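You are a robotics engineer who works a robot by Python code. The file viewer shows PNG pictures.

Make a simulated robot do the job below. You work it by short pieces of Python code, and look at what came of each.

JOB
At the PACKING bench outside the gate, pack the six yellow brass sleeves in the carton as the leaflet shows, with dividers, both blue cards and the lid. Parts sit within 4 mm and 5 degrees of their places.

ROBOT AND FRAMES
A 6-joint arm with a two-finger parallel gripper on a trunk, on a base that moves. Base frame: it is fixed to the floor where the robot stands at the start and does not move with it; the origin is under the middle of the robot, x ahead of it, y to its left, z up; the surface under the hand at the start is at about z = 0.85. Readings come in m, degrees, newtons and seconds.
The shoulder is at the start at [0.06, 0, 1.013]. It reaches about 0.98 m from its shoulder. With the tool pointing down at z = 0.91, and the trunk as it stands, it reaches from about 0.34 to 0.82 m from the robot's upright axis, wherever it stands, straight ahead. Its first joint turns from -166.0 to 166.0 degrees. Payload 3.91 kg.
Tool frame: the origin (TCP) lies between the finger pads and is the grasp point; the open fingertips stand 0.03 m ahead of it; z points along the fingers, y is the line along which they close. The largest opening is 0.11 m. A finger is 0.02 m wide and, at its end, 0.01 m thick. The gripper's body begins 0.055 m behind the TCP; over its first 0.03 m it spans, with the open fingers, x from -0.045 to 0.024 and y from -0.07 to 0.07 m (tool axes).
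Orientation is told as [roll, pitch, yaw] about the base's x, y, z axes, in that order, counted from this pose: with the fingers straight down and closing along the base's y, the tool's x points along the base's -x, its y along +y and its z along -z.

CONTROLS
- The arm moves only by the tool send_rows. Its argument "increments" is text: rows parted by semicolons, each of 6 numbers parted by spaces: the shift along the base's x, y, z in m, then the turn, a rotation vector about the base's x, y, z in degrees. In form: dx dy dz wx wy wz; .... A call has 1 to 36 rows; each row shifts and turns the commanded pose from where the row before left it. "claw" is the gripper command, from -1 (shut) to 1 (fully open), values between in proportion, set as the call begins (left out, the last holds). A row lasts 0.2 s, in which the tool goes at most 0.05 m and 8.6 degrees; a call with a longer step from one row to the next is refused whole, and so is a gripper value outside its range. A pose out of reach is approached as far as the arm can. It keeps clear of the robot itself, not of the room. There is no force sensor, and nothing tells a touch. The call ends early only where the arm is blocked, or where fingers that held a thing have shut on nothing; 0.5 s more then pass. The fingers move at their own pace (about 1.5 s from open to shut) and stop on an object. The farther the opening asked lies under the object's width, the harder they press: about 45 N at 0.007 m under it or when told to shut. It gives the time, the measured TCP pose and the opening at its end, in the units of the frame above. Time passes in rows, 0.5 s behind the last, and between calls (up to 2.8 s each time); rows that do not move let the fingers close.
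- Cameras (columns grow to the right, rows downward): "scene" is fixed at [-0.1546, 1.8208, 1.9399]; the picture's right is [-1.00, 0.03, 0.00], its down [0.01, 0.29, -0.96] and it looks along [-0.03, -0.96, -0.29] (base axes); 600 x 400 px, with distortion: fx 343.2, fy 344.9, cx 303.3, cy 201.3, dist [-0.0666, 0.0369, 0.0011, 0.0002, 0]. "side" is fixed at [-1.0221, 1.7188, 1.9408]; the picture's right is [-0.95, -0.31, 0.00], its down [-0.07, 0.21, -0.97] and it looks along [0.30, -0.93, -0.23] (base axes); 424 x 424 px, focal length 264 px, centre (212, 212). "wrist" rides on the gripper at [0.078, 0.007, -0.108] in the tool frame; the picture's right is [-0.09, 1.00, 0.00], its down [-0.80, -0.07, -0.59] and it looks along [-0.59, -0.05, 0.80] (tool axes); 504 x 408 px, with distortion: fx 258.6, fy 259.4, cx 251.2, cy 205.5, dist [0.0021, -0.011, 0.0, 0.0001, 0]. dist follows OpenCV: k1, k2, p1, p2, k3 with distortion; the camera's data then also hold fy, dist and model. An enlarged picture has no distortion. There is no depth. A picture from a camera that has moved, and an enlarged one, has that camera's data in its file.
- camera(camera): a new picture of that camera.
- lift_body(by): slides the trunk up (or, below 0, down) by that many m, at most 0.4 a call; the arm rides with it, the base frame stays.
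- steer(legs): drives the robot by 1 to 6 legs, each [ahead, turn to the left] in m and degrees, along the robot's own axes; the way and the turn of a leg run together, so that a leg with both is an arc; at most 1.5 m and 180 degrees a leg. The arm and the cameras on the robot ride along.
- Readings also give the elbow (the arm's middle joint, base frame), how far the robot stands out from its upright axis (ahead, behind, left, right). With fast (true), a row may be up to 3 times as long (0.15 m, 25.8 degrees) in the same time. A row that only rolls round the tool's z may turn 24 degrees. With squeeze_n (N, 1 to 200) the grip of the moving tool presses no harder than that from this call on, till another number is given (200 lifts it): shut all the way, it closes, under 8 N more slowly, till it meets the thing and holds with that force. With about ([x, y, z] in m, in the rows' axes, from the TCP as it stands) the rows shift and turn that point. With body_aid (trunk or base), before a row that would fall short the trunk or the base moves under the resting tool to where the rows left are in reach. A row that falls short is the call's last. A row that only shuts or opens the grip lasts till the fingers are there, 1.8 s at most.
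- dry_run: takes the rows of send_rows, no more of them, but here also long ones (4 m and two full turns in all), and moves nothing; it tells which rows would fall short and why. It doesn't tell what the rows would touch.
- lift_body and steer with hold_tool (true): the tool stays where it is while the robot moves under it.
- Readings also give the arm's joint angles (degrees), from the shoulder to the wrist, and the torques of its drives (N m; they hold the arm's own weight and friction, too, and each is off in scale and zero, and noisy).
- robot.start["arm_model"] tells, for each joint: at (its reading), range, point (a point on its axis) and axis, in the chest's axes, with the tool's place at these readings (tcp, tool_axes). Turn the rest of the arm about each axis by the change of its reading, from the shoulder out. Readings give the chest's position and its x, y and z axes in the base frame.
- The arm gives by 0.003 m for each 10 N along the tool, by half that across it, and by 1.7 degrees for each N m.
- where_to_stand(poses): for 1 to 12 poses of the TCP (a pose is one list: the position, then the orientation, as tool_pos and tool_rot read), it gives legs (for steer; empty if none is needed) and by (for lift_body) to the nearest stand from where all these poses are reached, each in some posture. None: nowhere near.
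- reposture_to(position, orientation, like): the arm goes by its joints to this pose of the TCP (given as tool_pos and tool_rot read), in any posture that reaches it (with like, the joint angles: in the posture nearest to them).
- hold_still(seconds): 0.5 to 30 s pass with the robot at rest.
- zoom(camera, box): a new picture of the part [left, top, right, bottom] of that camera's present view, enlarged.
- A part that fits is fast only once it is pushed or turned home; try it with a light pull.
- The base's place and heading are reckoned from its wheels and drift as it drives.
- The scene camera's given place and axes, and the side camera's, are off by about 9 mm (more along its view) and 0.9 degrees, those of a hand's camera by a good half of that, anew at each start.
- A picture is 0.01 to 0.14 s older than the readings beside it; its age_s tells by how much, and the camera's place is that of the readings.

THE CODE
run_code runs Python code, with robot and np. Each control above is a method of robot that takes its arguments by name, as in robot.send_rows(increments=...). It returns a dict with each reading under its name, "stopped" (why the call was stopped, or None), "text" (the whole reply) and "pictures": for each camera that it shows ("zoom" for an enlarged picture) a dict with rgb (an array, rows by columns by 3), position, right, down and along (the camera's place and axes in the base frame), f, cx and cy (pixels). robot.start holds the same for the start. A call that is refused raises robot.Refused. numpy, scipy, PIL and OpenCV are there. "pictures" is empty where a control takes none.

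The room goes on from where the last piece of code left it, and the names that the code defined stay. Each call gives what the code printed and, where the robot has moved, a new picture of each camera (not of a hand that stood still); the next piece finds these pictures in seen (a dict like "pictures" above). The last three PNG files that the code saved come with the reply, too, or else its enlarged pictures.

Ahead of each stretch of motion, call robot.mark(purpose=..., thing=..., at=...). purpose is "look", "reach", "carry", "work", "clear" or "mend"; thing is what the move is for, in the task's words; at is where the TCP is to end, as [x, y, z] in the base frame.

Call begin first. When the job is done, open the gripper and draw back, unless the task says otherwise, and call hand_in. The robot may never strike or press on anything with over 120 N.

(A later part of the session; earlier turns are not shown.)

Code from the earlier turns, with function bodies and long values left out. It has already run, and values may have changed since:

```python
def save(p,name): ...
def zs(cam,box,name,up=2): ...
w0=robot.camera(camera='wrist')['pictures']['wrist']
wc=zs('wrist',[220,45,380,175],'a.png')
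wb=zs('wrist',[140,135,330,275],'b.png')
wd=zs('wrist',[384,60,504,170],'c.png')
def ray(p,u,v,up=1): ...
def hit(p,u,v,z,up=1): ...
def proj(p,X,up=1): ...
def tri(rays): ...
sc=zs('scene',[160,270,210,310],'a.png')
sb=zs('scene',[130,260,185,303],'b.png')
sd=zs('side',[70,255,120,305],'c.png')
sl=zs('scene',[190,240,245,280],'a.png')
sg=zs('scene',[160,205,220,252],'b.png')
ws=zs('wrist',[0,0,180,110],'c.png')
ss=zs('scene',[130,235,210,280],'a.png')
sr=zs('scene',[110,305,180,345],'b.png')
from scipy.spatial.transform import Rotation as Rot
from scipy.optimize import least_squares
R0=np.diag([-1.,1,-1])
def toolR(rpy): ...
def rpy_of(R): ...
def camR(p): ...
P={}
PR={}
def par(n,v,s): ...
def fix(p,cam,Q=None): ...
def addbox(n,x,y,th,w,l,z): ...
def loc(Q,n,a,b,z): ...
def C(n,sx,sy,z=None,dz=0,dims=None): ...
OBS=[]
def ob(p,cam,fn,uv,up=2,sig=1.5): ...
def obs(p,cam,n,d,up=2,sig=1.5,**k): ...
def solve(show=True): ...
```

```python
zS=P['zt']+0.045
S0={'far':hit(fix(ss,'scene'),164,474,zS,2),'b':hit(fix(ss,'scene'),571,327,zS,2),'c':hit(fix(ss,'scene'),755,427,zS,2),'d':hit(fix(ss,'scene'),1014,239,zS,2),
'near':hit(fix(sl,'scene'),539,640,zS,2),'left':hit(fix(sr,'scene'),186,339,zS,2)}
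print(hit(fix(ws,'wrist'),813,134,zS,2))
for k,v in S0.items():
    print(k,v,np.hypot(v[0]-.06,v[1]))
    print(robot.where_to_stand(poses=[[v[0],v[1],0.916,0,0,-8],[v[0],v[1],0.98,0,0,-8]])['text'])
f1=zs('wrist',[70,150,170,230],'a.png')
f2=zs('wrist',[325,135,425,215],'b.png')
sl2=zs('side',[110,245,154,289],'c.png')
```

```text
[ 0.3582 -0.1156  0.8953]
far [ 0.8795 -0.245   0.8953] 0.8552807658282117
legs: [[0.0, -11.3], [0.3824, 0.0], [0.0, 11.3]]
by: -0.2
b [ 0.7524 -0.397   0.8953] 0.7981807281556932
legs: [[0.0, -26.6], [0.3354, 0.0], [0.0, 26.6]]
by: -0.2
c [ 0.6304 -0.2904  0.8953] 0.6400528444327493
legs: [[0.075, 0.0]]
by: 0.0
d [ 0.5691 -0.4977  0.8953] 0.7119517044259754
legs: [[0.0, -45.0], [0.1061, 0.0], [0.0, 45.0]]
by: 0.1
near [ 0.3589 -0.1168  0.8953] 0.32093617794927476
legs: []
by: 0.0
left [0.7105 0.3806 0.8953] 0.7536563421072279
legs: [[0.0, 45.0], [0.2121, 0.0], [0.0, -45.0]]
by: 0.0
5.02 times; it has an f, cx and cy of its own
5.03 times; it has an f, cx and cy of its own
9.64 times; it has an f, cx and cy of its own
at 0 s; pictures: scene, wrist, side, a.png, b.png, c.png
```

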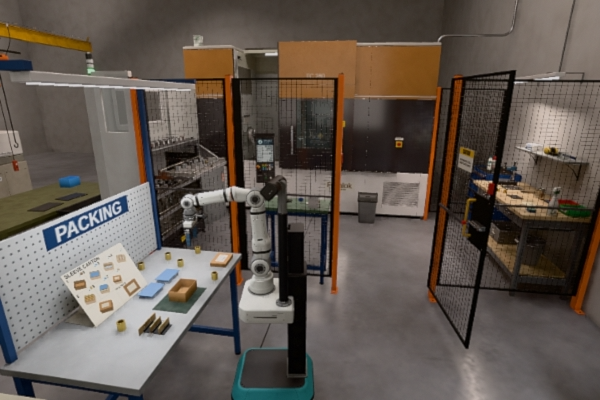

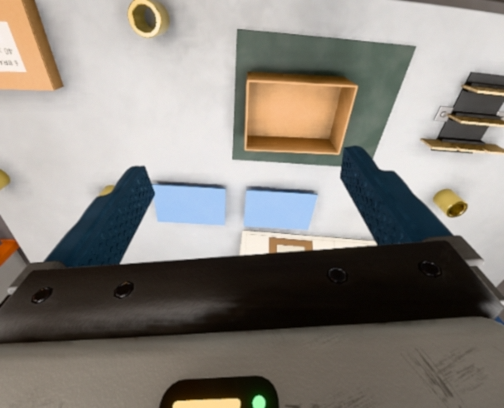

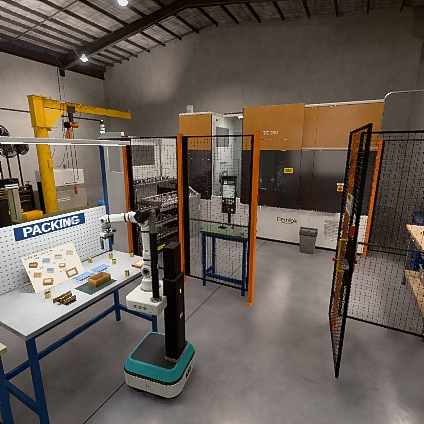

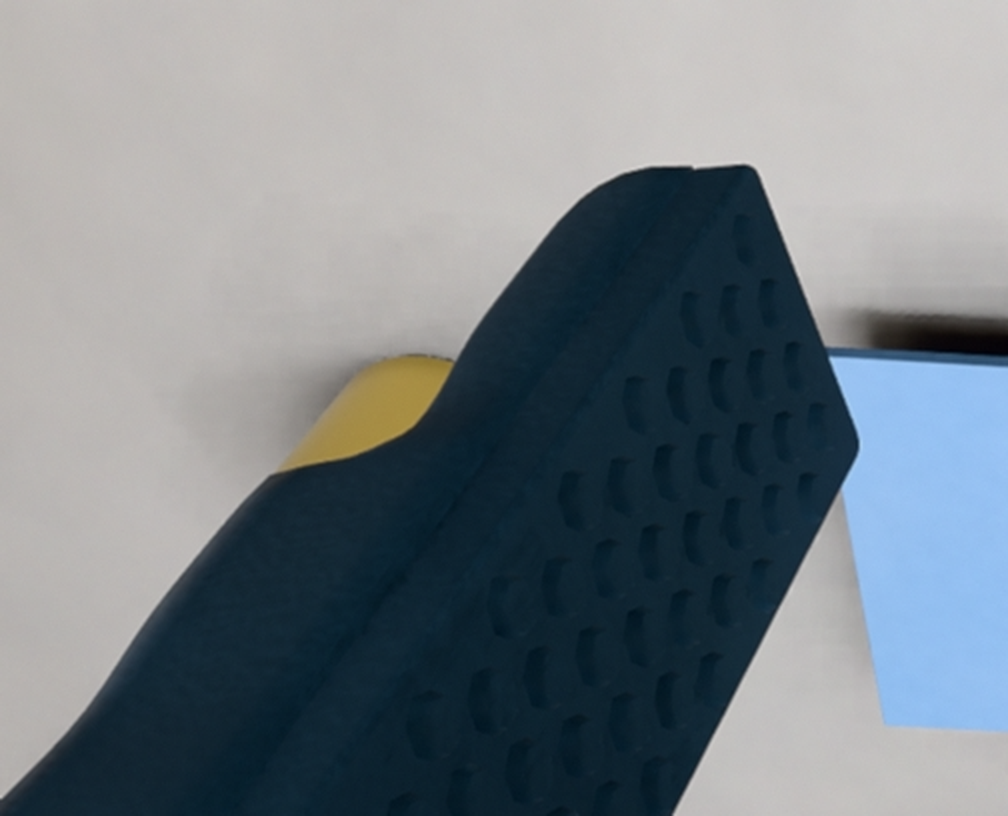

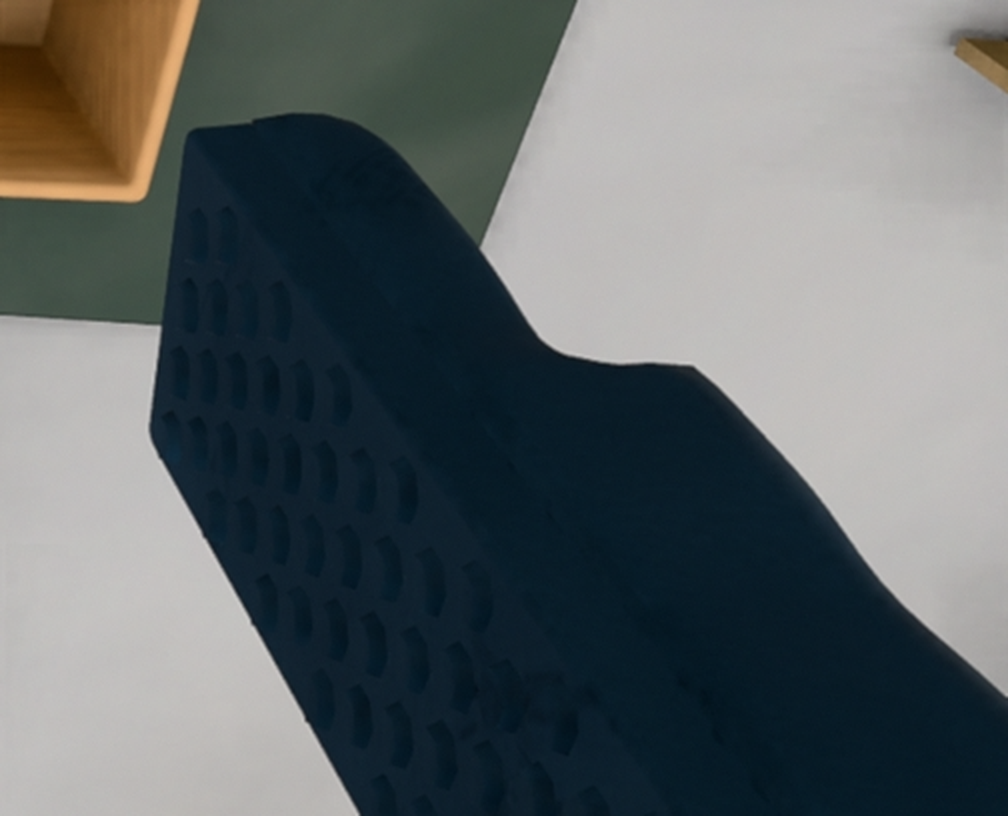

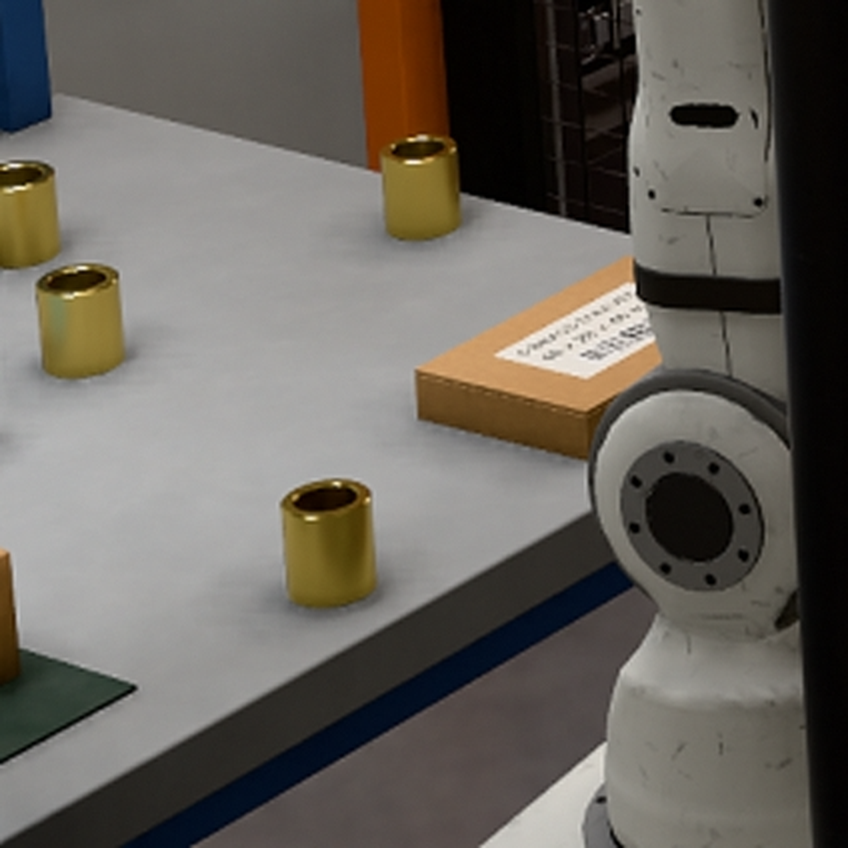

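```python
t0=np.array(robot.start['tool_pos']); Rt0=toolR([0,0,0])
Rm=Rt0.T@camR(w0); tm=Rt0.T@(w0['position']-t0); print(Rm,tm)
def toolof(p):
    R=camR(p)@Rm.T; return np.array(p['position'])-R@tm,R
def T(p,fn):
    t,R=toolof(p); return lambda Q: t+R@np.array(fn(Q))
par('f_x',0,.0005);par('f_y',0,.0005);par('f_z',.03,.0007);par('f_w',.0195,.001)
def fob(p,sx,sy,gap,uv,up=2,sig=3): ob(p,'wrist',T(p,lambda Q:[Q['f_x']+sx*Q['f_w']/2,Q['f_y']+sy*gap/2,Q['f_z']]),uv,up,sig)
fob(f1,1,-1,.11,(755,163));fob(f1,-1,-1,.11,(862,448));fob(f2,1,1,.11,(187,130));fob(f2,-1,1,.11,(149,436))
solve()
from scipy.spatial.transform import Slerp
from scipy.ndimage import gaussian_filter1d
CMD={'p':t0.copy(),'R':Rt0.copy()}
LOG=[]
def plan(wps,v=0.042,w=7.5,blend=0.03,ramp=2.0,minrows=2):
    """wps: [(pos,R)] -> smooth rows through the way points, corners rounded"""
    ps=[CMD['p']]+[np.array(a,float) for a,b in wps]; Rs=[CMD['R']]
    for a,b in wps: Rs.append(Rs[-1] if b is None else (toolR(b) if np.ndim(b)==1 else b))
    s=[0]
    for i in range(1,len(ps)):
        ang=np.degrees(Rot.from_matrix(Rs[i]@Rs[i-1].T).magnitude())
        s.append(s[-1]+max(np.linalg.norm(ps[i]-ps[i-1])/v,ang/w,1e-6))
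    s=np.array(s); sl_=Slerp(s,Rot.from_matrix(Rs)); ps=np.array(ps)
    lin=lambda u:np.array([np.interp(u,s,ps[:,k]) for k in range(3)])
    def pos(u):
        for i in range(1,len(s)-1):
            b=min(blend/v,(s[i]-s[i-1])/2,(s[i+1]-s[i])/2)
            if abs(u-s[i])<b:
                t=(u-s[i]+b)/(2*b); return (1-t)**2*lin(s[i]-b)+2*t*(1-t)*ps[i]+t*t*lin(s[i]+b)
        return lin(u)
    n=max(minrows,int(np.ceil(s[-1]+ramp)))
    k=np.arange(n)+.5; sp=np.minimum(1,np.minimum(k,n-k)/ramp); u=np.r_[0,np.cumsum(sp)]/sp.sum()*s[-1]; u[-1]=s[-1]
    pp=np.array([pos(x) for x in u]); rr=sl_(np.clip(u,0,s[-1]))
    rows=np.c_[np.diff(pp,axis=0),[(rr[i+1]*rr[i].inv()).as_rotvec(degrees=True) for i in range(n)]]
    return rows,ps[-1],Rs[-1]
def txt(rows): return '; '.join(' '.join(f'{x:.6f}' for x in r) for r in rows)
def report(r):
    LOG.append((dict(CMD),r))
    print('t',r['time_s'],'stopped',r['stopped'],'pos',np.array(r['tool_pos']),'err mm',np.round((np.array(r['tool_pos'])-CMD['p'])*1000,1),'rot',r['tool_rot'],'cmd',np.round(rpy_of(CMD['R']),2),'gap',r['finger_gap'])
    print('  q',r['joint angles'],'tq',r['joint torques'],'chest',r['chest position'],r['robot x, y, heading'])
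    if r['stopped']: print(r['text'])
def go(wps,claw=None,squeeze=None,**k):
    rows,p,R=plan(wps,**k); a={}
    if claw is not None: a['claw']=claw
    if squeeze is not None: a['squeeze_n']=squeeze
    r=robot.send_rows(increments=txt(rows),**a); CMD.update(p=p,R=R); report(r); return r
def dry(wps,**k):
    rows,p,R=plan(wps,**k); print(len(rows),robot.dry_run(increments=txt(rows))['text'])
def cl(gap): return float(np.clip(gap/0.11*2-1,-1,1))
def grip(claw,squeeze=None,n=1):
    a={'squeeze_n':squeeze} if squeeze else {}
    r=robot.send_rows(increments='; '.join(['0 0 0 0 0 0']*n),claw=claw,**a); report(r); return r
gA=loc(P,'A',0,0.061,0.97)
print();dry([(gA,[0,0,80])])
```

```text
[[-0.0883 -0.8002 -0.5931]
 [ 0.9961 -0.0709 -0.0527]
 [ 0.0001 -0.5955  0.8034]] [ 0.078   0.0067 -0.1087]
rms 0.6116309908865842 []
scene_t0=-5.10±4.11; scene_r0=0.05±0.09; scene_t1=0.76±3.83; scene_r1=-0.47±0.10; scene_t2=11.94±6.48; scene_r2=-0.63±0.10; side_t0=7.47±5.68; side_r0=-0.27±0.10; side_t1=-6.34±4.98; side_r1=0.12±0.12; side_t2=-2.58±7.20; side_r2=-0.16±0.13; wrist_t0=3.48±0.65; wrist_r0=0.09±0.14; wrist_t1=-0.05±0.68; wrist_r1=0.20±0.14; wrist_t2=9.95±0.68; wrist_r2=0.66±0.08; zt=845.54±1.88; box_x=503.32±0.94; box_y=72.08±0.86; box_th=-8.23±0.13; box_w=100.18±0.42; box_l=149.48±0.58; box_z=908.26±1.52; A_x=701.70±1.50; A_y=43.72±1.11; A_th=-9.74±0.18; A_w=90.87±0.46; A_l=140.20±0.58; A_z=864.80±1.67; B_x=670.67±1.45; B_y=-134.27±1.29; B_th=-9.85±0.20; B_w=93.00±100.00; B_l=142.00±100.00; B_z=865.00±100.00; mat_x=508.70±1.06; mat_y=108.32±0.99; mat_th=-9.84±0.16; mat_w=199.49±0.87; mat_l=260.77±1.07; mat_z=848.68±1.68; lid_x=369.77±1.02; lid_y=-355.00±1.82; lid_th=-8.09±0.18; lid_w=109.47±0.50; lid_l=159.23±1.09; lid_z=871.33±1.81; DL_x=590.54±1.34; DL_y=368.78±1.66; DL_th=-9.96±0.29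; DL_w=3.00±100.00; DL_l=142.93±0.84; DL_z=887.93±1.63; D1_x=546.34±1.25; D1_y=376.73±1.68; D1_th=-9.97±0.37; D1_w=3.00±100.00; D1_l=93.01±0.65; D1_z=887.92±1.61; D2_x=501.95±1.18; D2_y=384.25±1.69; D2_th=-10.14±0.37; D2_w=3.00±100.00; D2_l=93.00±100.00; D2_z=890.00±100.00; Dbot=850.36±1.73; f_x=0.05±0.50; f_y=-0.01±0.50; f_z=29.72±0.70; f_w=19.12±0.19; 
13 every row is in reach
at 0 s; pictures: scene, wrist, side
```

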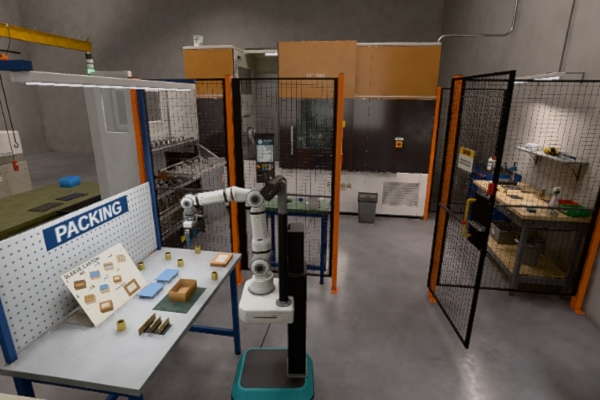

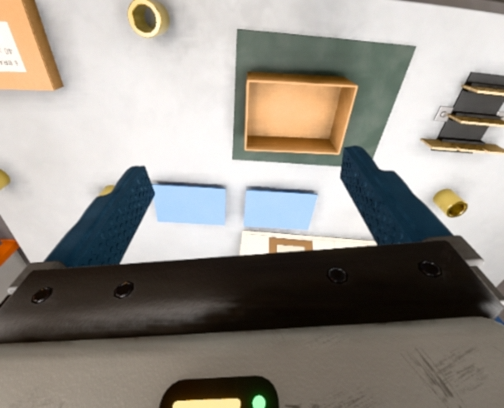

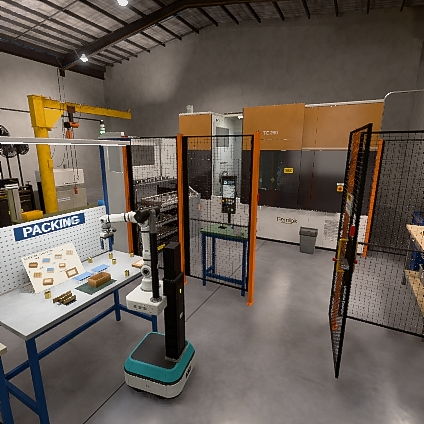

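```python
robot.mark(purpose='reach',thing='first blue card',at=[float(gA[0]),float(gA[1]),0.89])
r=go([(gA,[0,0,80])],claw=1)
print(r['pictures'].keys())
w1=robot.camera(camera='wrist')['pictures']['wrist']; t,R=toolof(w1); print(t,rpy_of(R))
```

```text
t 3.1 stopped None pos [0.7132 0.104  0.9718] err mm [1.2 0.2 1.8] rot [0.2, 0.2, 79.9] cmd [ 0.  0. 80.] gap 0.1101
  q [-9.0, 43.7, 0.0, 67.4, 0.0, 69.1, -70.9] tq [0.46, -24.89, -0.26, -9.17, -0.02, -0.11, -0.06] chest [0.0002, -0.0014, 1.0116] [0.0006, 0.0022, -0.0]
dict_keys([])
[0.7143 0.1026 0.973 ] [ 0.1496  0.2184 79.8589]
at 3 s; pictures: scene, wrist, side
```

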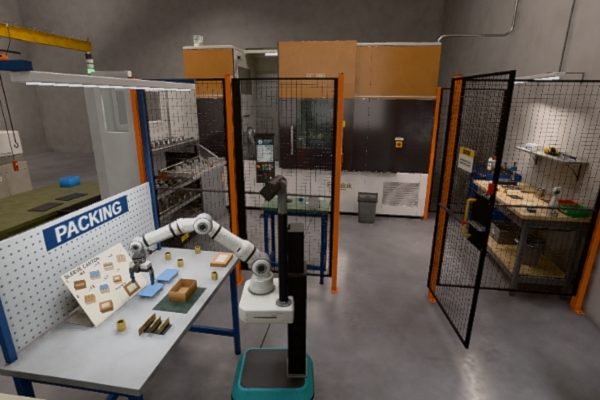

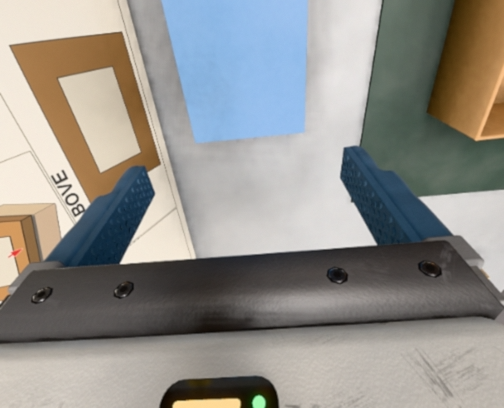

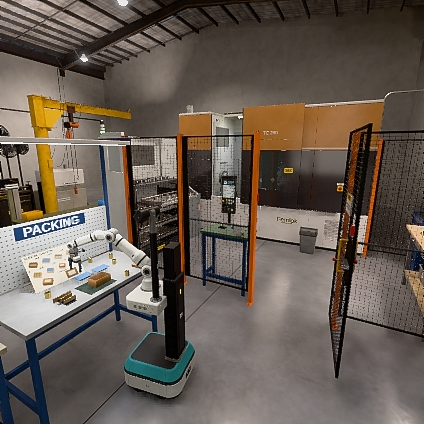

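```python
r=robot.camera(camera='wrist'); print(r['text'], {k:v for k,v in r.items() if k not in('pictures','text')}); print({k:v for k,v in r['pictures']['wrist'].items() if k!='rgb'})
print({k:v for k,v in seen['wrist'].items() if k!='rgb'})
w1a=zs('wrist',[130,0,370,200],'a.png')
w1b=zs('wrist',[330,40,504,210],'b.png')
s1=zs('scene',[120,250,180,300],'c.png')
print(proj(fix(w1a,'wrist'),[C('A',1,1)(P),C('A',-1,1)(P)],2))
print(proj(fix(w1b,'wrist'),[C('box',1,1)(P),C('box',1,1,z='mat_z')(P),C('mat',1,1)(P)],2))
```

```text
taken {'stopped': None, 'taken': ''}
{'position': array([0.6943, 0.0274, 1.082 ]), 'right': array([-0.965 ,  0.2623,  0.0022]), 'down': array([0.2127, 0.7772, 0.5923]), 'along': array([ 0.1537,  0.5719, -0.8058]), 'f': 258.6, 'cx': 251.2, 'cy': 205.5, 'fy': 259.4, 'dist': array([ 0.0021, -0.011 ,  0.    ,  0.0001,  0.    ]), 'model': 'radial', 'age_s': 0.04}
{'position': array([0.6943, 0.0274, 1.082 ]), 'right': array([-0.965 ,  0.2623,  0.0022]), 'down': array([0.2127, 0.7772, 0.5923]), 'along': array([ 0.1537,  0.5719, -0.8058]), 'f': 258.6, 'cx': 251.2, 'cy': 205.5, 'fy': 259.4, 'dist': array([ 0.0021, -0.011 ,  0.    ,  0.0001,  0.    ]), 'model': 'radial', 'age_s': 0.04}
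2.03 times; it has an f, cx and cy of its own
2.36 times; it has an f, cx and cy of its own
7.74 times; it has an f, cx and cy of its own
[[285.2395 581.8032]
 [723.4812 536.2633]]
[[821.1635 476.7458]
 [589.2185 352.0798]
 [241.3439 781.3235]]
at 3 s; pictures: a.png, b.png, c.png
```

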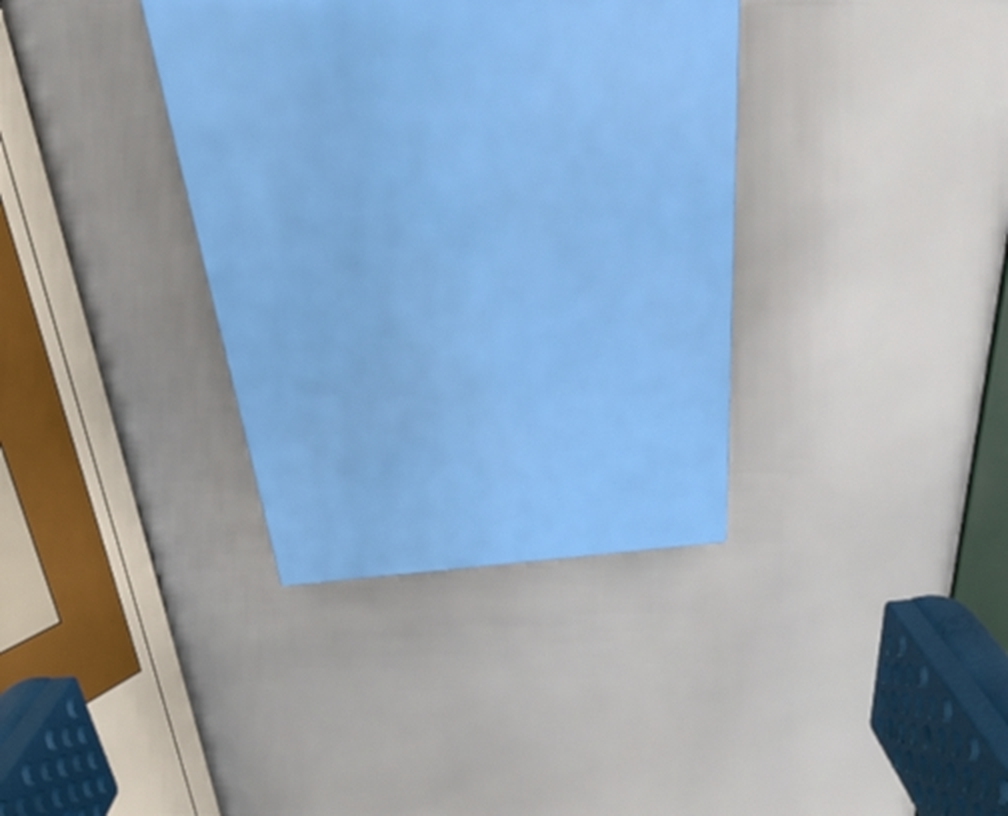

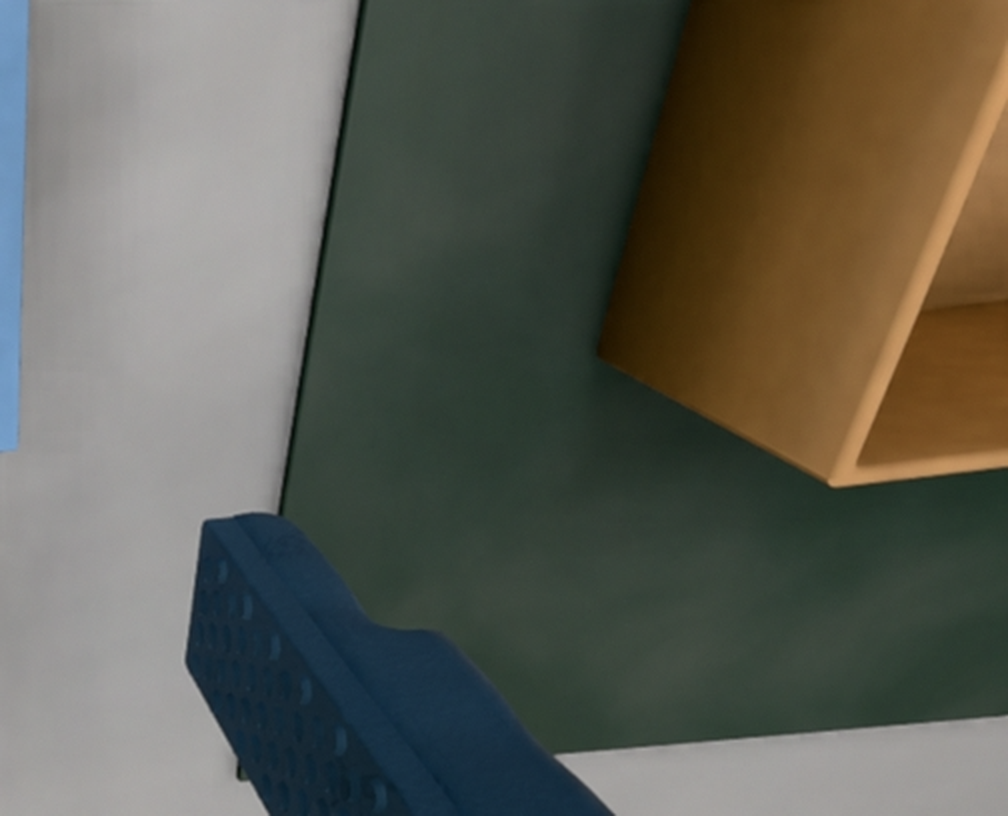

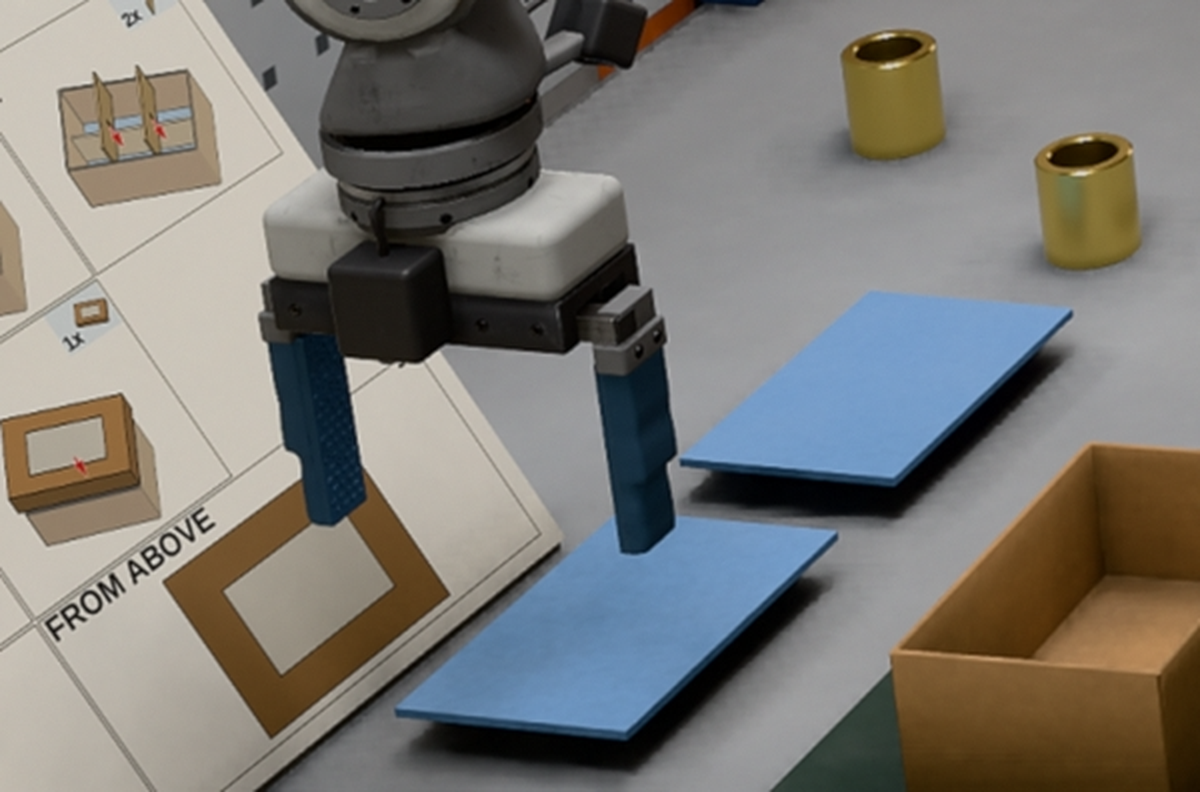

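```python
STOPS={}
def stopid(p):
    k=tuple(np.round(np.r_[p['position'],p['along']],4))
    if k not in STOPS:
        STOPS[k]=f'st{len(STOPS)}'
        for i in range(3): par(f'{STOPS[k]}_t{i}',0,.0006); par(f'{STOPS[k]}_r{i}',0,np.radians(.1))
    return STOPS[k]
def fix(p,cam,Q=None):
    Q=Q or P; R=camR(p); q=dict(p); pos=np.array(p['position'],float)
    if cam=='wrist':
        s=stopid(p); pos=pos+np.array([Q[f'{s}_t{i}'] for i in range(3)]); R=Rot.from_rotvec([Q[f'{s}_r{i}'] for i in range(3)]).as_matrix()@R
    if cam in('wrist','hand'):
        q['tR']=R@Rm.T; q['tp']=pos-q['tR']@tm; cam='wrist'
    q['position']=pos+R@np.array([Q[f'{cam}_t{i}'] for i in range(3)])
    R=R@Rot.from_rotvec([Q[f'{cam}_r{i}'] for i in range(3)]).as_matrix()
    q['right'],q['down'],q['along']=R.T; return q
def ob(p,cam,fn,uv,up=2,sig=1.5):
    if cam=='wrist': stopid(p)
    OBS.append((p,cam,fn,np.array(uv,float),up,sig))
stopid(w0); del OBS[-4:]
par('f_g',0,.0007)
def fpt(sx,sy,gap): return lambda Q:np.array([Q['f_x']+sx*Q['f_w']/2,Q['f_y']+sy*(gap+Q['f_g'])/2,Q['f_z']])
def fob(p,sx,sy,gap,uv,up=2,sig=3): ob(p,'hand',T(p,fpt(sx,sy,gap)),uv,up,sig)
def TW(pw,fn):
    stopid(pw)
    def g(Q):
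        q=fix(pw,'wrist',Q); return q['tp']+q['tR']@fn(Q)
    return g
fob(f1,1,-1,.11,(755,163));fob(f1,-1,-1,.11,(862,448));fob(f2,1,1,.11,(187,130));fob(f2,-1,1,.11,(149,436))
obs(w1a,'wrist','A',{'++':(282,586),'-+':(725,542)})
obs(w1b,'wrist','box',{'++':(829,488)},sig=2);obs(w1b,'wrist','box',{'++':(597,354)},z='mat_z',sig=2);obs(w1b,'wrist','mat',{'++':(239,780)},sig=3)
ob(s1,'scene',TW(w1,fpt(-1,-1,.11)),(332,527),sig=2);ob(s1,'scene',TW(w1,fpt(1,-1,.11)),(367,499),sig=2);ob(s1,'scene',TW(w1,fpt(-1,1,.11)),(621,553),sig=2)
ob(sg,'scene',TW(w0,fpt(-1,-1,.11)),(659,546),sig=2);ob(sg,'scene',TW(w0,fpt(1,-1,.11)),(716,549),sig=3)
solve()
```

```text
rms 0.6330715250682445 []
scene_t0=-7.11±4.12; scene_r0=0.02±0.08; scene_t1=-0.81±3.41; scene_r1=-0.43±0.11; scene_t2=16.56±4.68; scene_r2=-0.47±0.08; side_t0=4.74±5.48; side_r0=-0.24±0.10; side_t1=-5.25±4.82; side_r1=0.15±0.12; side_t2=2.48±5.95; side_r2=-0.02±0.12; wrist_t0=3.71±0.62; wrist_r0=-0.16±0.13; wrist_t1=-0.41±0.67; wrist_r1=0.17±0.13; wrist_t2=7.80±0.86; wrist_r2=0.68±0.08; zt=849.37±1.30; box_x=503.21±0.67; box_y=71.99±0.68; box_th=-8.35±0.14; box_w=99.92±0.32; box_l=148.94±0.43; box_z=912.18±0.96; A_x=701.13±0.75; A_y=43.40±0.76; A_th=-9.91±0.16; A_w=90.76±0.35; A_l=139.71±0.47; A_z=869.30±1.01; B_x=669.82±0.86; B_y=-133.92±1.04; B_th=-9.99±0.20; B_w=93.00±100.00; B_l=142.00±100.00; B_z=865.00±100.00; mat_x=508.95±0.72; mat_y=107.84±0.74; mat_th=-10.04±0.15; mat_w=199.29±0.68; mat_l=259.18±0.83; mat_z=852.70±1.02; lid_x=369.39±1.14; lid_y=-352.92±1.62; lid_th=-8.29±0.18; lid_w=109.07±0.41; lid_l=158.32±1.02; lid_z=875.15±1.26; DL_x=590.81±0.90; DL_y=367.41±0.96; DL_th=-10.12±0.27; DL_w=3.00±100.00; DL_l=142.27±0.76; DL_z=892.09±1.08; D1_x=546.71±0.88; D1_y=375.44±0.98; D1_th=-10.10±0.37; D1_w=3.00±100.00;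 D1_l=92.73±0.61; D1_z=891.96±1.06; D2_x=502.46±0.89; D2_y=382.95±1.00; D2_th=-10.26±0.36; D2_w=3.00±100.00; D2_l=93.00±100.00; D2_z=890.00±100.00; Dbot=854.58±1.13; f_x=-0.06±0.46; f_y=0.07±0.45; f_z=29.85±0.69; f_w=19.44±0.20; st0_t0=0.13±0.56; st0_r0=0.03±0.09; st0_t1=0.02±0.55; st0_r1=0.01±0.09; st0_t2=0.42±0.56; st0_r2=-0.08±0.09; f_g=1.64±0.49; st1_t0=-0.14±0.56; st1_r0=0.03±0.10; st1_t1=0.06±0.55; st1_r1=-0.00±0.09; st1_t2=-0.42±0.56; st1_r2=0.04±0.09;
at 3 s; pictures: none, as the robot has not moved
```

```python
def now():
    w=robot.camera(camera='wrist')['pictures']['wrist']; t,R=toolof(w); print('cam-tool',t,'err',np.round((t-CMD['p'])*1000,1),np.round(rpy_of(R),2)); return w
g=loc(P,'A',0,0.0595,0.8935)-np.array([.0015,-.0005,.002])
r=go([(g,[0,0,80.1])],v=0.03)
w2=now()
w2a=zs('wrist',[90,20,410,250],'a.png')
s2=zs('scene',[125,270,175,305],'b.png')
print(proj(fix(w2a,'wrist'),[C('A',1,1)(P),C('A',-1,1)(P)],2))
```

```text
t 4.5 stopped None pos [0.7094 0.1056 0.8907] err mm [-0.5  3.1 -0.8] rot [0.1, 0.2, 79.8] cmd [ 0.   0.  80.1] gap 0.1101
  q [-9.2, 47.8, 0.0, 73.1, 0.0, 59.3, -70.6] tq [-0.2, -25.22, -0.48, -8.78, -0.03, -0.07, -0.05] chest [0.0003, -0.0014, 1.0116] [0.0006, 0.0022, -0.0]
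cam-tool [0.7091 0.1034 0.8904] err [-0.8  0.9 -1.1] [ 0.12  0.12 79.79]
1.56 times; it has an f, cx and cy of its own
10.98 times; it has an f, cx and cy of its own
[[236.338  616.5442]
 [726.2853 571.923 ]]
at 5 s; pictures: scene, wrist, side, a.png, b.png
```

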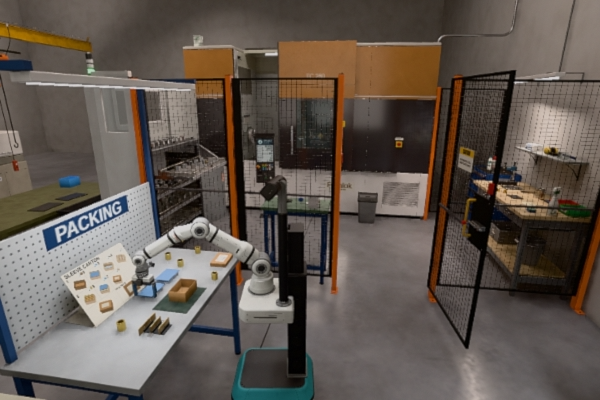

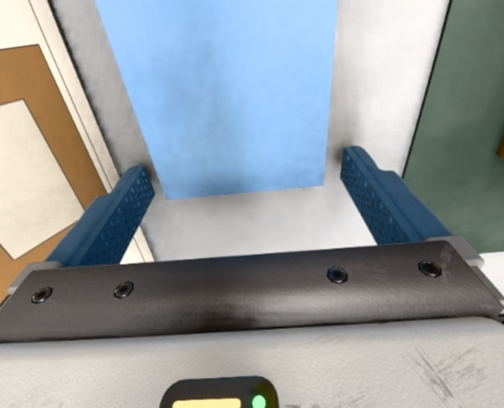

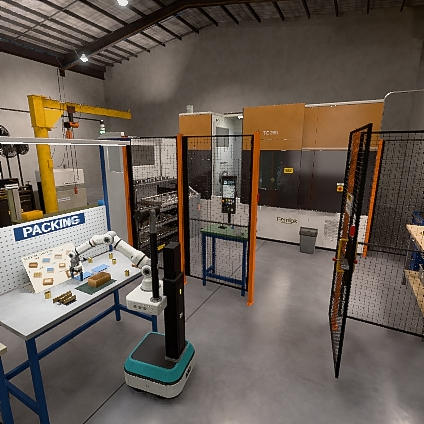

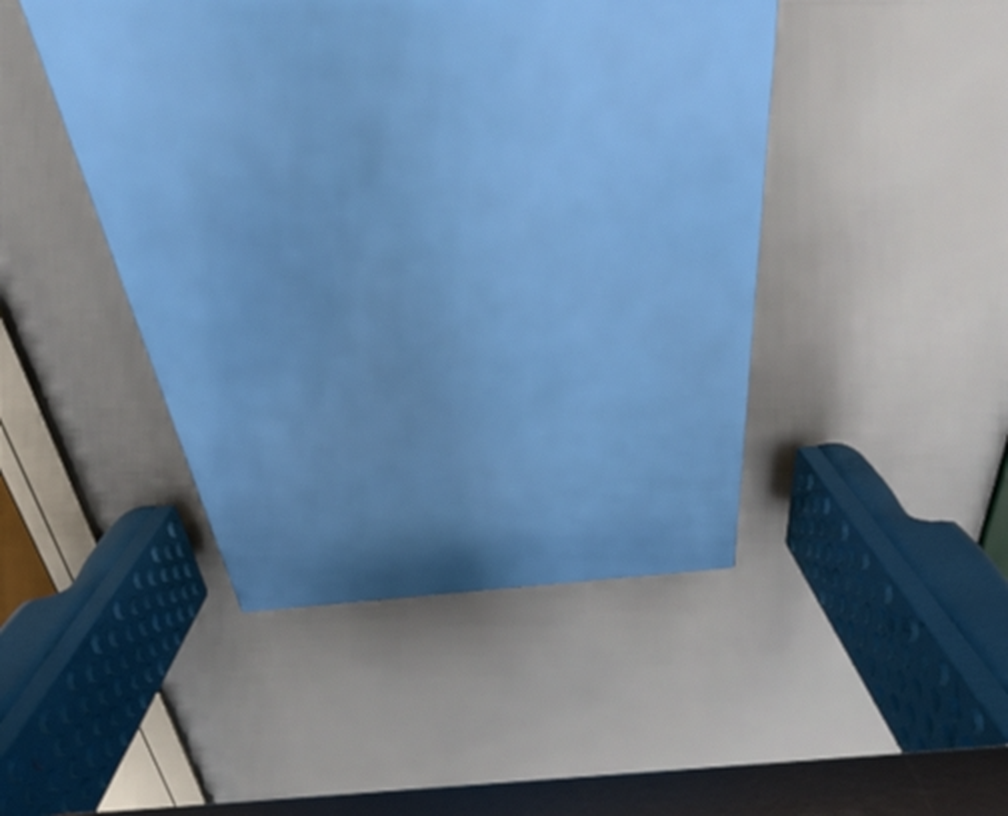

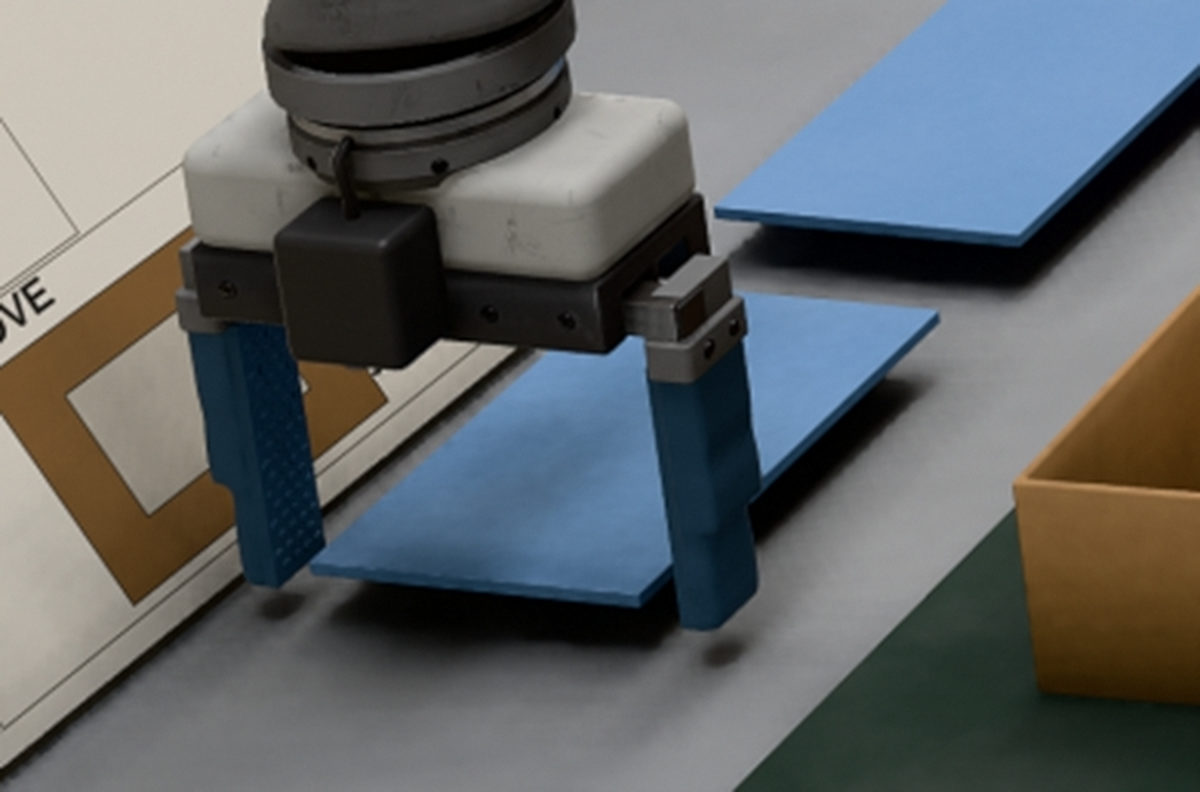

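```python
def stopid(p):
    k=tuple(np.round(np.r_[p['position'],p['along']],4))
    if k not in STOPS:
        STOPS[k]=f'st{len(STOPS)}'
        for i in range(3): par(f'{STOPS[k]}_t{i}',0,.001); par(f'{STOPS[k]}_r{i}',0,np.radians(.08))
    return STOPS[k]
for s in ('st0','st1'):
    for i in range(3): PR[f'{s}_t{i}']=(0,.001)
obs(w2a,'wrist','A',{'++':(241,612),'-+':(734,566)})
ob(s2,'scene',TW(w2,fpt(-1,-1,.11)),(280,589),sig=2);ob(s2,'scene',TW(w2,fpt(-1,1,.11)),(681,630),sig=2)
obs(s2,'scene','A',{'++':(310,563),'-+':(640,595),'--':(939,310)})
solve()
def intool(w,X):
    q=fix(w,'wrist'); return (np.array(X)-q['tp'])@q['tR']
print(); print(fix(w2,'wrist')['tp'],intool(w2,[C('A',1,1)(P),C('A',-1,1)(P),C('A',0,-1)(P)]))
```

```text
rms 0.6237565587521255 []
scene_t0=-6.74±4.10; scene_r0=0.03±0.08; scene_t1=-0.59±3.32; scene_r1=-0.43±0.11; scene_t2=16.77±4.71; scene_r2=-0.50±0.08; side_t0=5.23±5.52; side_r0=-0.24±0.10; side_t1=-5.07±4.76; side_r1=0.15±0.12; side_t2=2.58±5.99; side_r2=-0.03±0.12; wrist_t0=3.50±0.62; wrist_r0=-0.13±0.13; wrist_t1=-0.40±0.66; wrist_r1=0.18±0.13; wrist_t2=8.05±0.82; wrist_r2=0.67±0.08; zt=849.09±1.20; box_x=502.63±0.73; box_y=71.54±0.71; box_th=-8.33±0.13; box_w=99.93±0.33; box_l=148.98±0.44; box_z=911.81±0.90; A_x=700.44±0.72; A_y=42.97±0.72; A_th=-9.88±0.14; A_w=90.85±0.32; A_l=139.78±0.45; A_z=868.93±0.89; B_x=669.21±0.86; B_y=-134.35±1.00; B_th=-9.98±0.20; B_w=93.00±100.00; B_l=142.00±100.00; B_z=865.00±100.00; mat_x=508.32±0.76; mat_y=107.39±0.76; mat_th=-10.03±0.15; mat_w=199.28±0.68; mat_l=259.24±0.83; mat_z=852.33±0.93; lid_x=368.85±1.22; lid_y=-353.61±1.63; lid_th=-8.26±0.18; lid_w=109.10±0.41; lid_l=158.46±1.01; lid_z=874.86±1.17; DL_x=590.15±0.88; DL_y=367.04±0.96; DL_th=-10.10±0.27; DL_w=3.00±100.00; DL_l=142.34±0.76; DL_z=891.65±1.00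; D1_x=546.06±0.88; D1_y=375.05±0.99; D1_th=-10.08±0.37; D1_w=3.00±100.00; D1_l=92.75±0.60; D1_z=891.54±0.99; D2_x=501.80±0.90; D2_y=382.56±1.01; D2_th=-10.24±0.36; D2_w=3.00±100.00; D2_l=93.00±100.00; D2_z=890.00±100.00; Dbot=854.15±1.03; f_x=0.01±0.46; f_y=-0.12±0.46; f_z=29.84±0.69; f_w=19.41±0.20; st0_t0=-0.24±0.80; st0_r0=0.01±0.09; st0_t1=-0.14±0.78; st0_r1=0.03±0.09; st0_t2=0.47±0.76; st0_r2=-0.08±0.08; f_g=1.42±0.42; st1_t0=-0.89±0.65; st1_r0=0.03±0.09; st1_t1=-0.17±0.61; st1_r1=0.02±0.09; st1_t2=-0.78±0.59; st1_r2=0.06±0.09; st2_t0=0.39±0.55; st2_r0=0.02±0.10; st2_t1=0.19±0.51; st2_r1=-0.02±0.09; st2_t2=0.11±0.52; st2_r2=-0.03±0.10; 
[0.7095 0.1036 0.8906] [[-0.0089 -0.0469  0.0215]
 [-0.0083  0.044   0.0217]
 [ 0.1311 -0.0023  0.0219]]
at 5 s; pictures: none, as the robot has not moved
```

```python
r=go([(CMD['p']+[.0015,-.0015,.002],None)],claw=-1,squeeze=25,minrows=4)
w3=now()
w3a=zs('wrist',[90,0,410,250],'a.png')
s3=zs('scene',[125,270,175,305],'b.png')
```

```text
t 6.7 stopped None pos [0.7129 0.1033 0.8943] err mm [1.5 2.3 0.8] rot [0.2, 0.1, 80.2] cmd [ 0.   0.  80.1] gap 0.0899
  q [-8.9, 48.1, 0.0, 72.1, 0.0, 60.1, -71.3] tq [0.15, -24.94, -0.41, -8.93, -0.08, -0.07, -0.09] chest [0.0003, -0.0015, 1.0116] [0.0006, 0.0022, -0.0]
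cam-tool [0.7137 0.1006 0.893 ] err [ 2.3 -0.4 -0.5] [ 0.25  0.18 80.24]
1.56 times; it has an f, cx and cy of its own
10.98 times; it has an f, cx and cy of its own
at 7 s; pictures: scene, wrist, side, a.png, b.png
```

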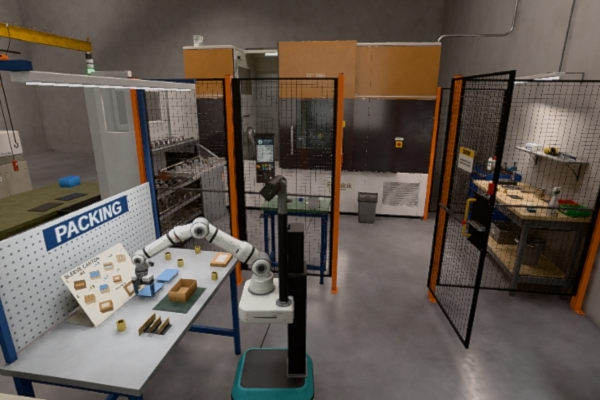

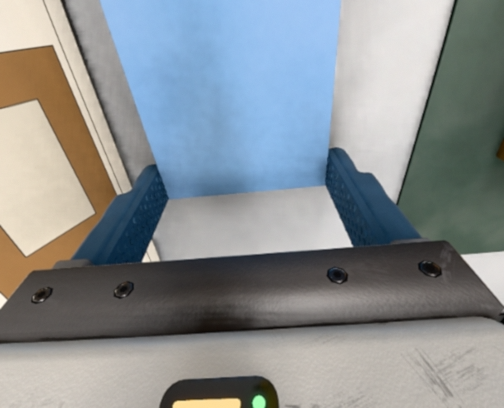

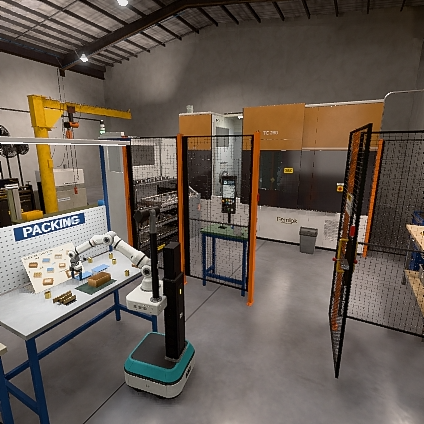

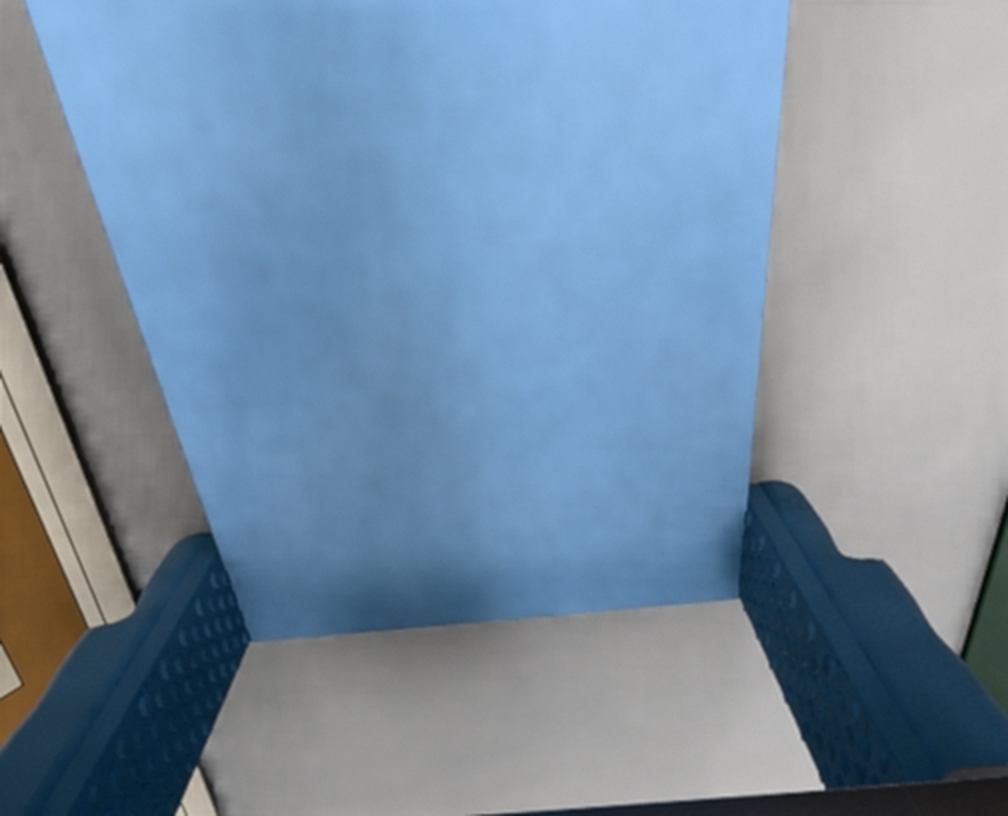

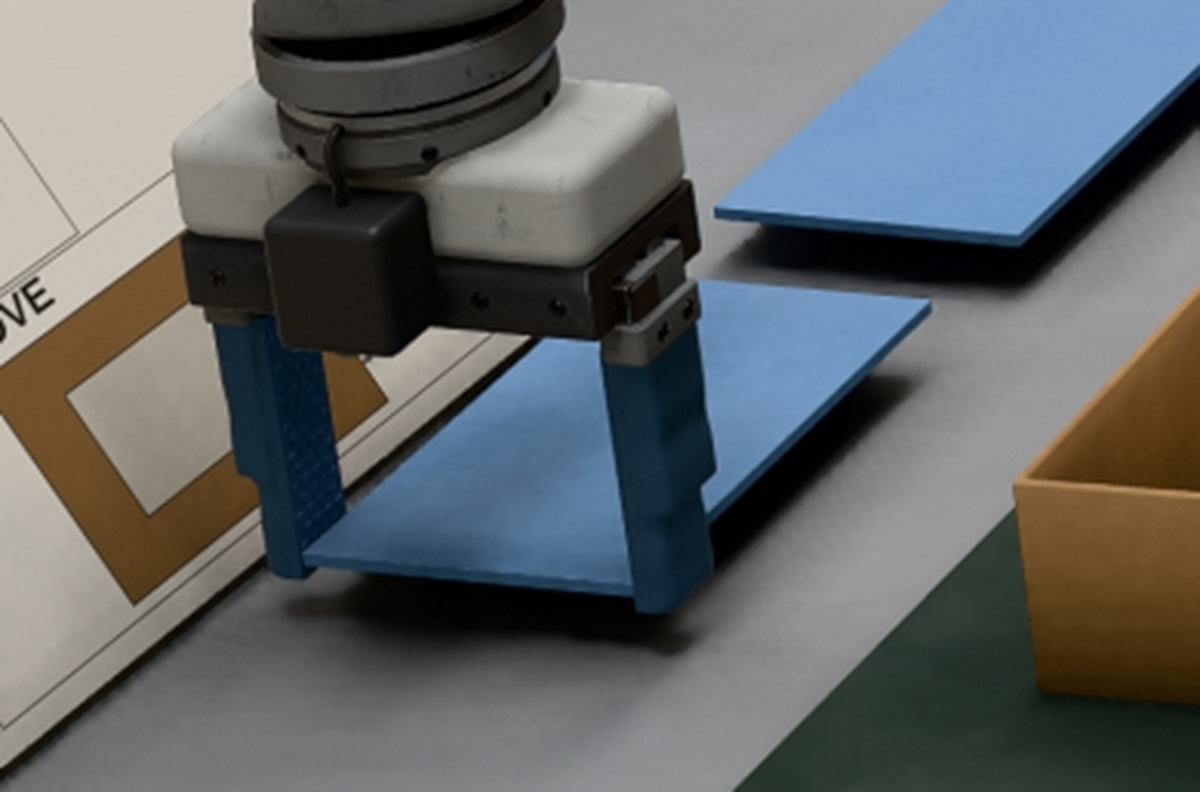

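```python
def Ry(a): return Rot.from_euler('y',a,degrees=True).as_matrix()
def Rx(a): return Rot.from_euler('x',a,degrees=True).as_matrix()
q=fix(w3a,'hand')
for u,v in [(250,642),(739,598),(29,3),(789,3)]:
    o,d=ray(q,u,v,2); o=(o-q['tp'])@q['tR']; d=d@q['tR']; print(o+d*(0.022-o[2])/d[2])
yawB=np.degrees(P['box_th'])+90
Rc=toolR([0,0,yawB])@Ry(-31.5)
low=np.array([0.1313,0,0.025])
def cardpose(b,z,a=0): return loc(P,'box',a,b,z)-Rc@low
h=cardpose(-0.058,P['box_z']+0.010); print(h,cardpose(-0.0697,0.8555))
wp=[(CMD['p']+[0,0,0.06],None),((CMD['p']+h)/2*[1,1,0]+[0.03,0,1.0],toolR([0,0,yawB])@Ry(-10)),(h,Rc)]
dry(wp+[(cardpose(-0.0697,0.8555),Rc)])
robot.mark(purpose='carry',thing='first blue card',at=cardpose(-0.0697,0.8555).tolist())
r=go(wp,v=0.035,w=6)
w4=now()
s4=zs('scene',[155,255,215,305],'a.png'); d4=zs('side',[78,250,122,294],'b.png'); w4a=zs('wrist',[90,0,410,250],'c.png')
```

```text
[-0.0091 -0.0456  0.022 ]
[-0.0086  0.0451  0.022 ]
[ 0.0841 -0.0451  0.022 ]
[0.0755 0.0449 0.022 ]
[0.5086 0.112  1.0117] [0.5069 0.1004 0.9454]
11 every row is in reach
t 9.0 stopped None pos [0.5073 0.1128 1.0108] err mm [-1.3  0.8 -0.9] rot [0.2, -31.4, 81.5] cmd [  0.   -31.5   81.67] gap 0.0899
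  q [-1.0, 12.6, 0.0, 117.3, 40.7, 52.3, -106.7] tq [0.17, -13.2, -0.3, -8.72, 0.32, 0.25, -0.06] chest [-0.0, -0.0015, 1.0116] [0.0006, 0.0022, -0.0]
cam-tool [0.5083 0.113  1.0124] err [-0.3  1.   0.7] [  0.23 -31.44  81.39]
7.75 times; it has an f, cx and cy of its own
9.64 times; it has an f, cx and cy of its own
1.56 times; it has an f, cx and cy of its own
at 9 s; pictures: scene, wrist, side, a.png, b.png, c.png
```

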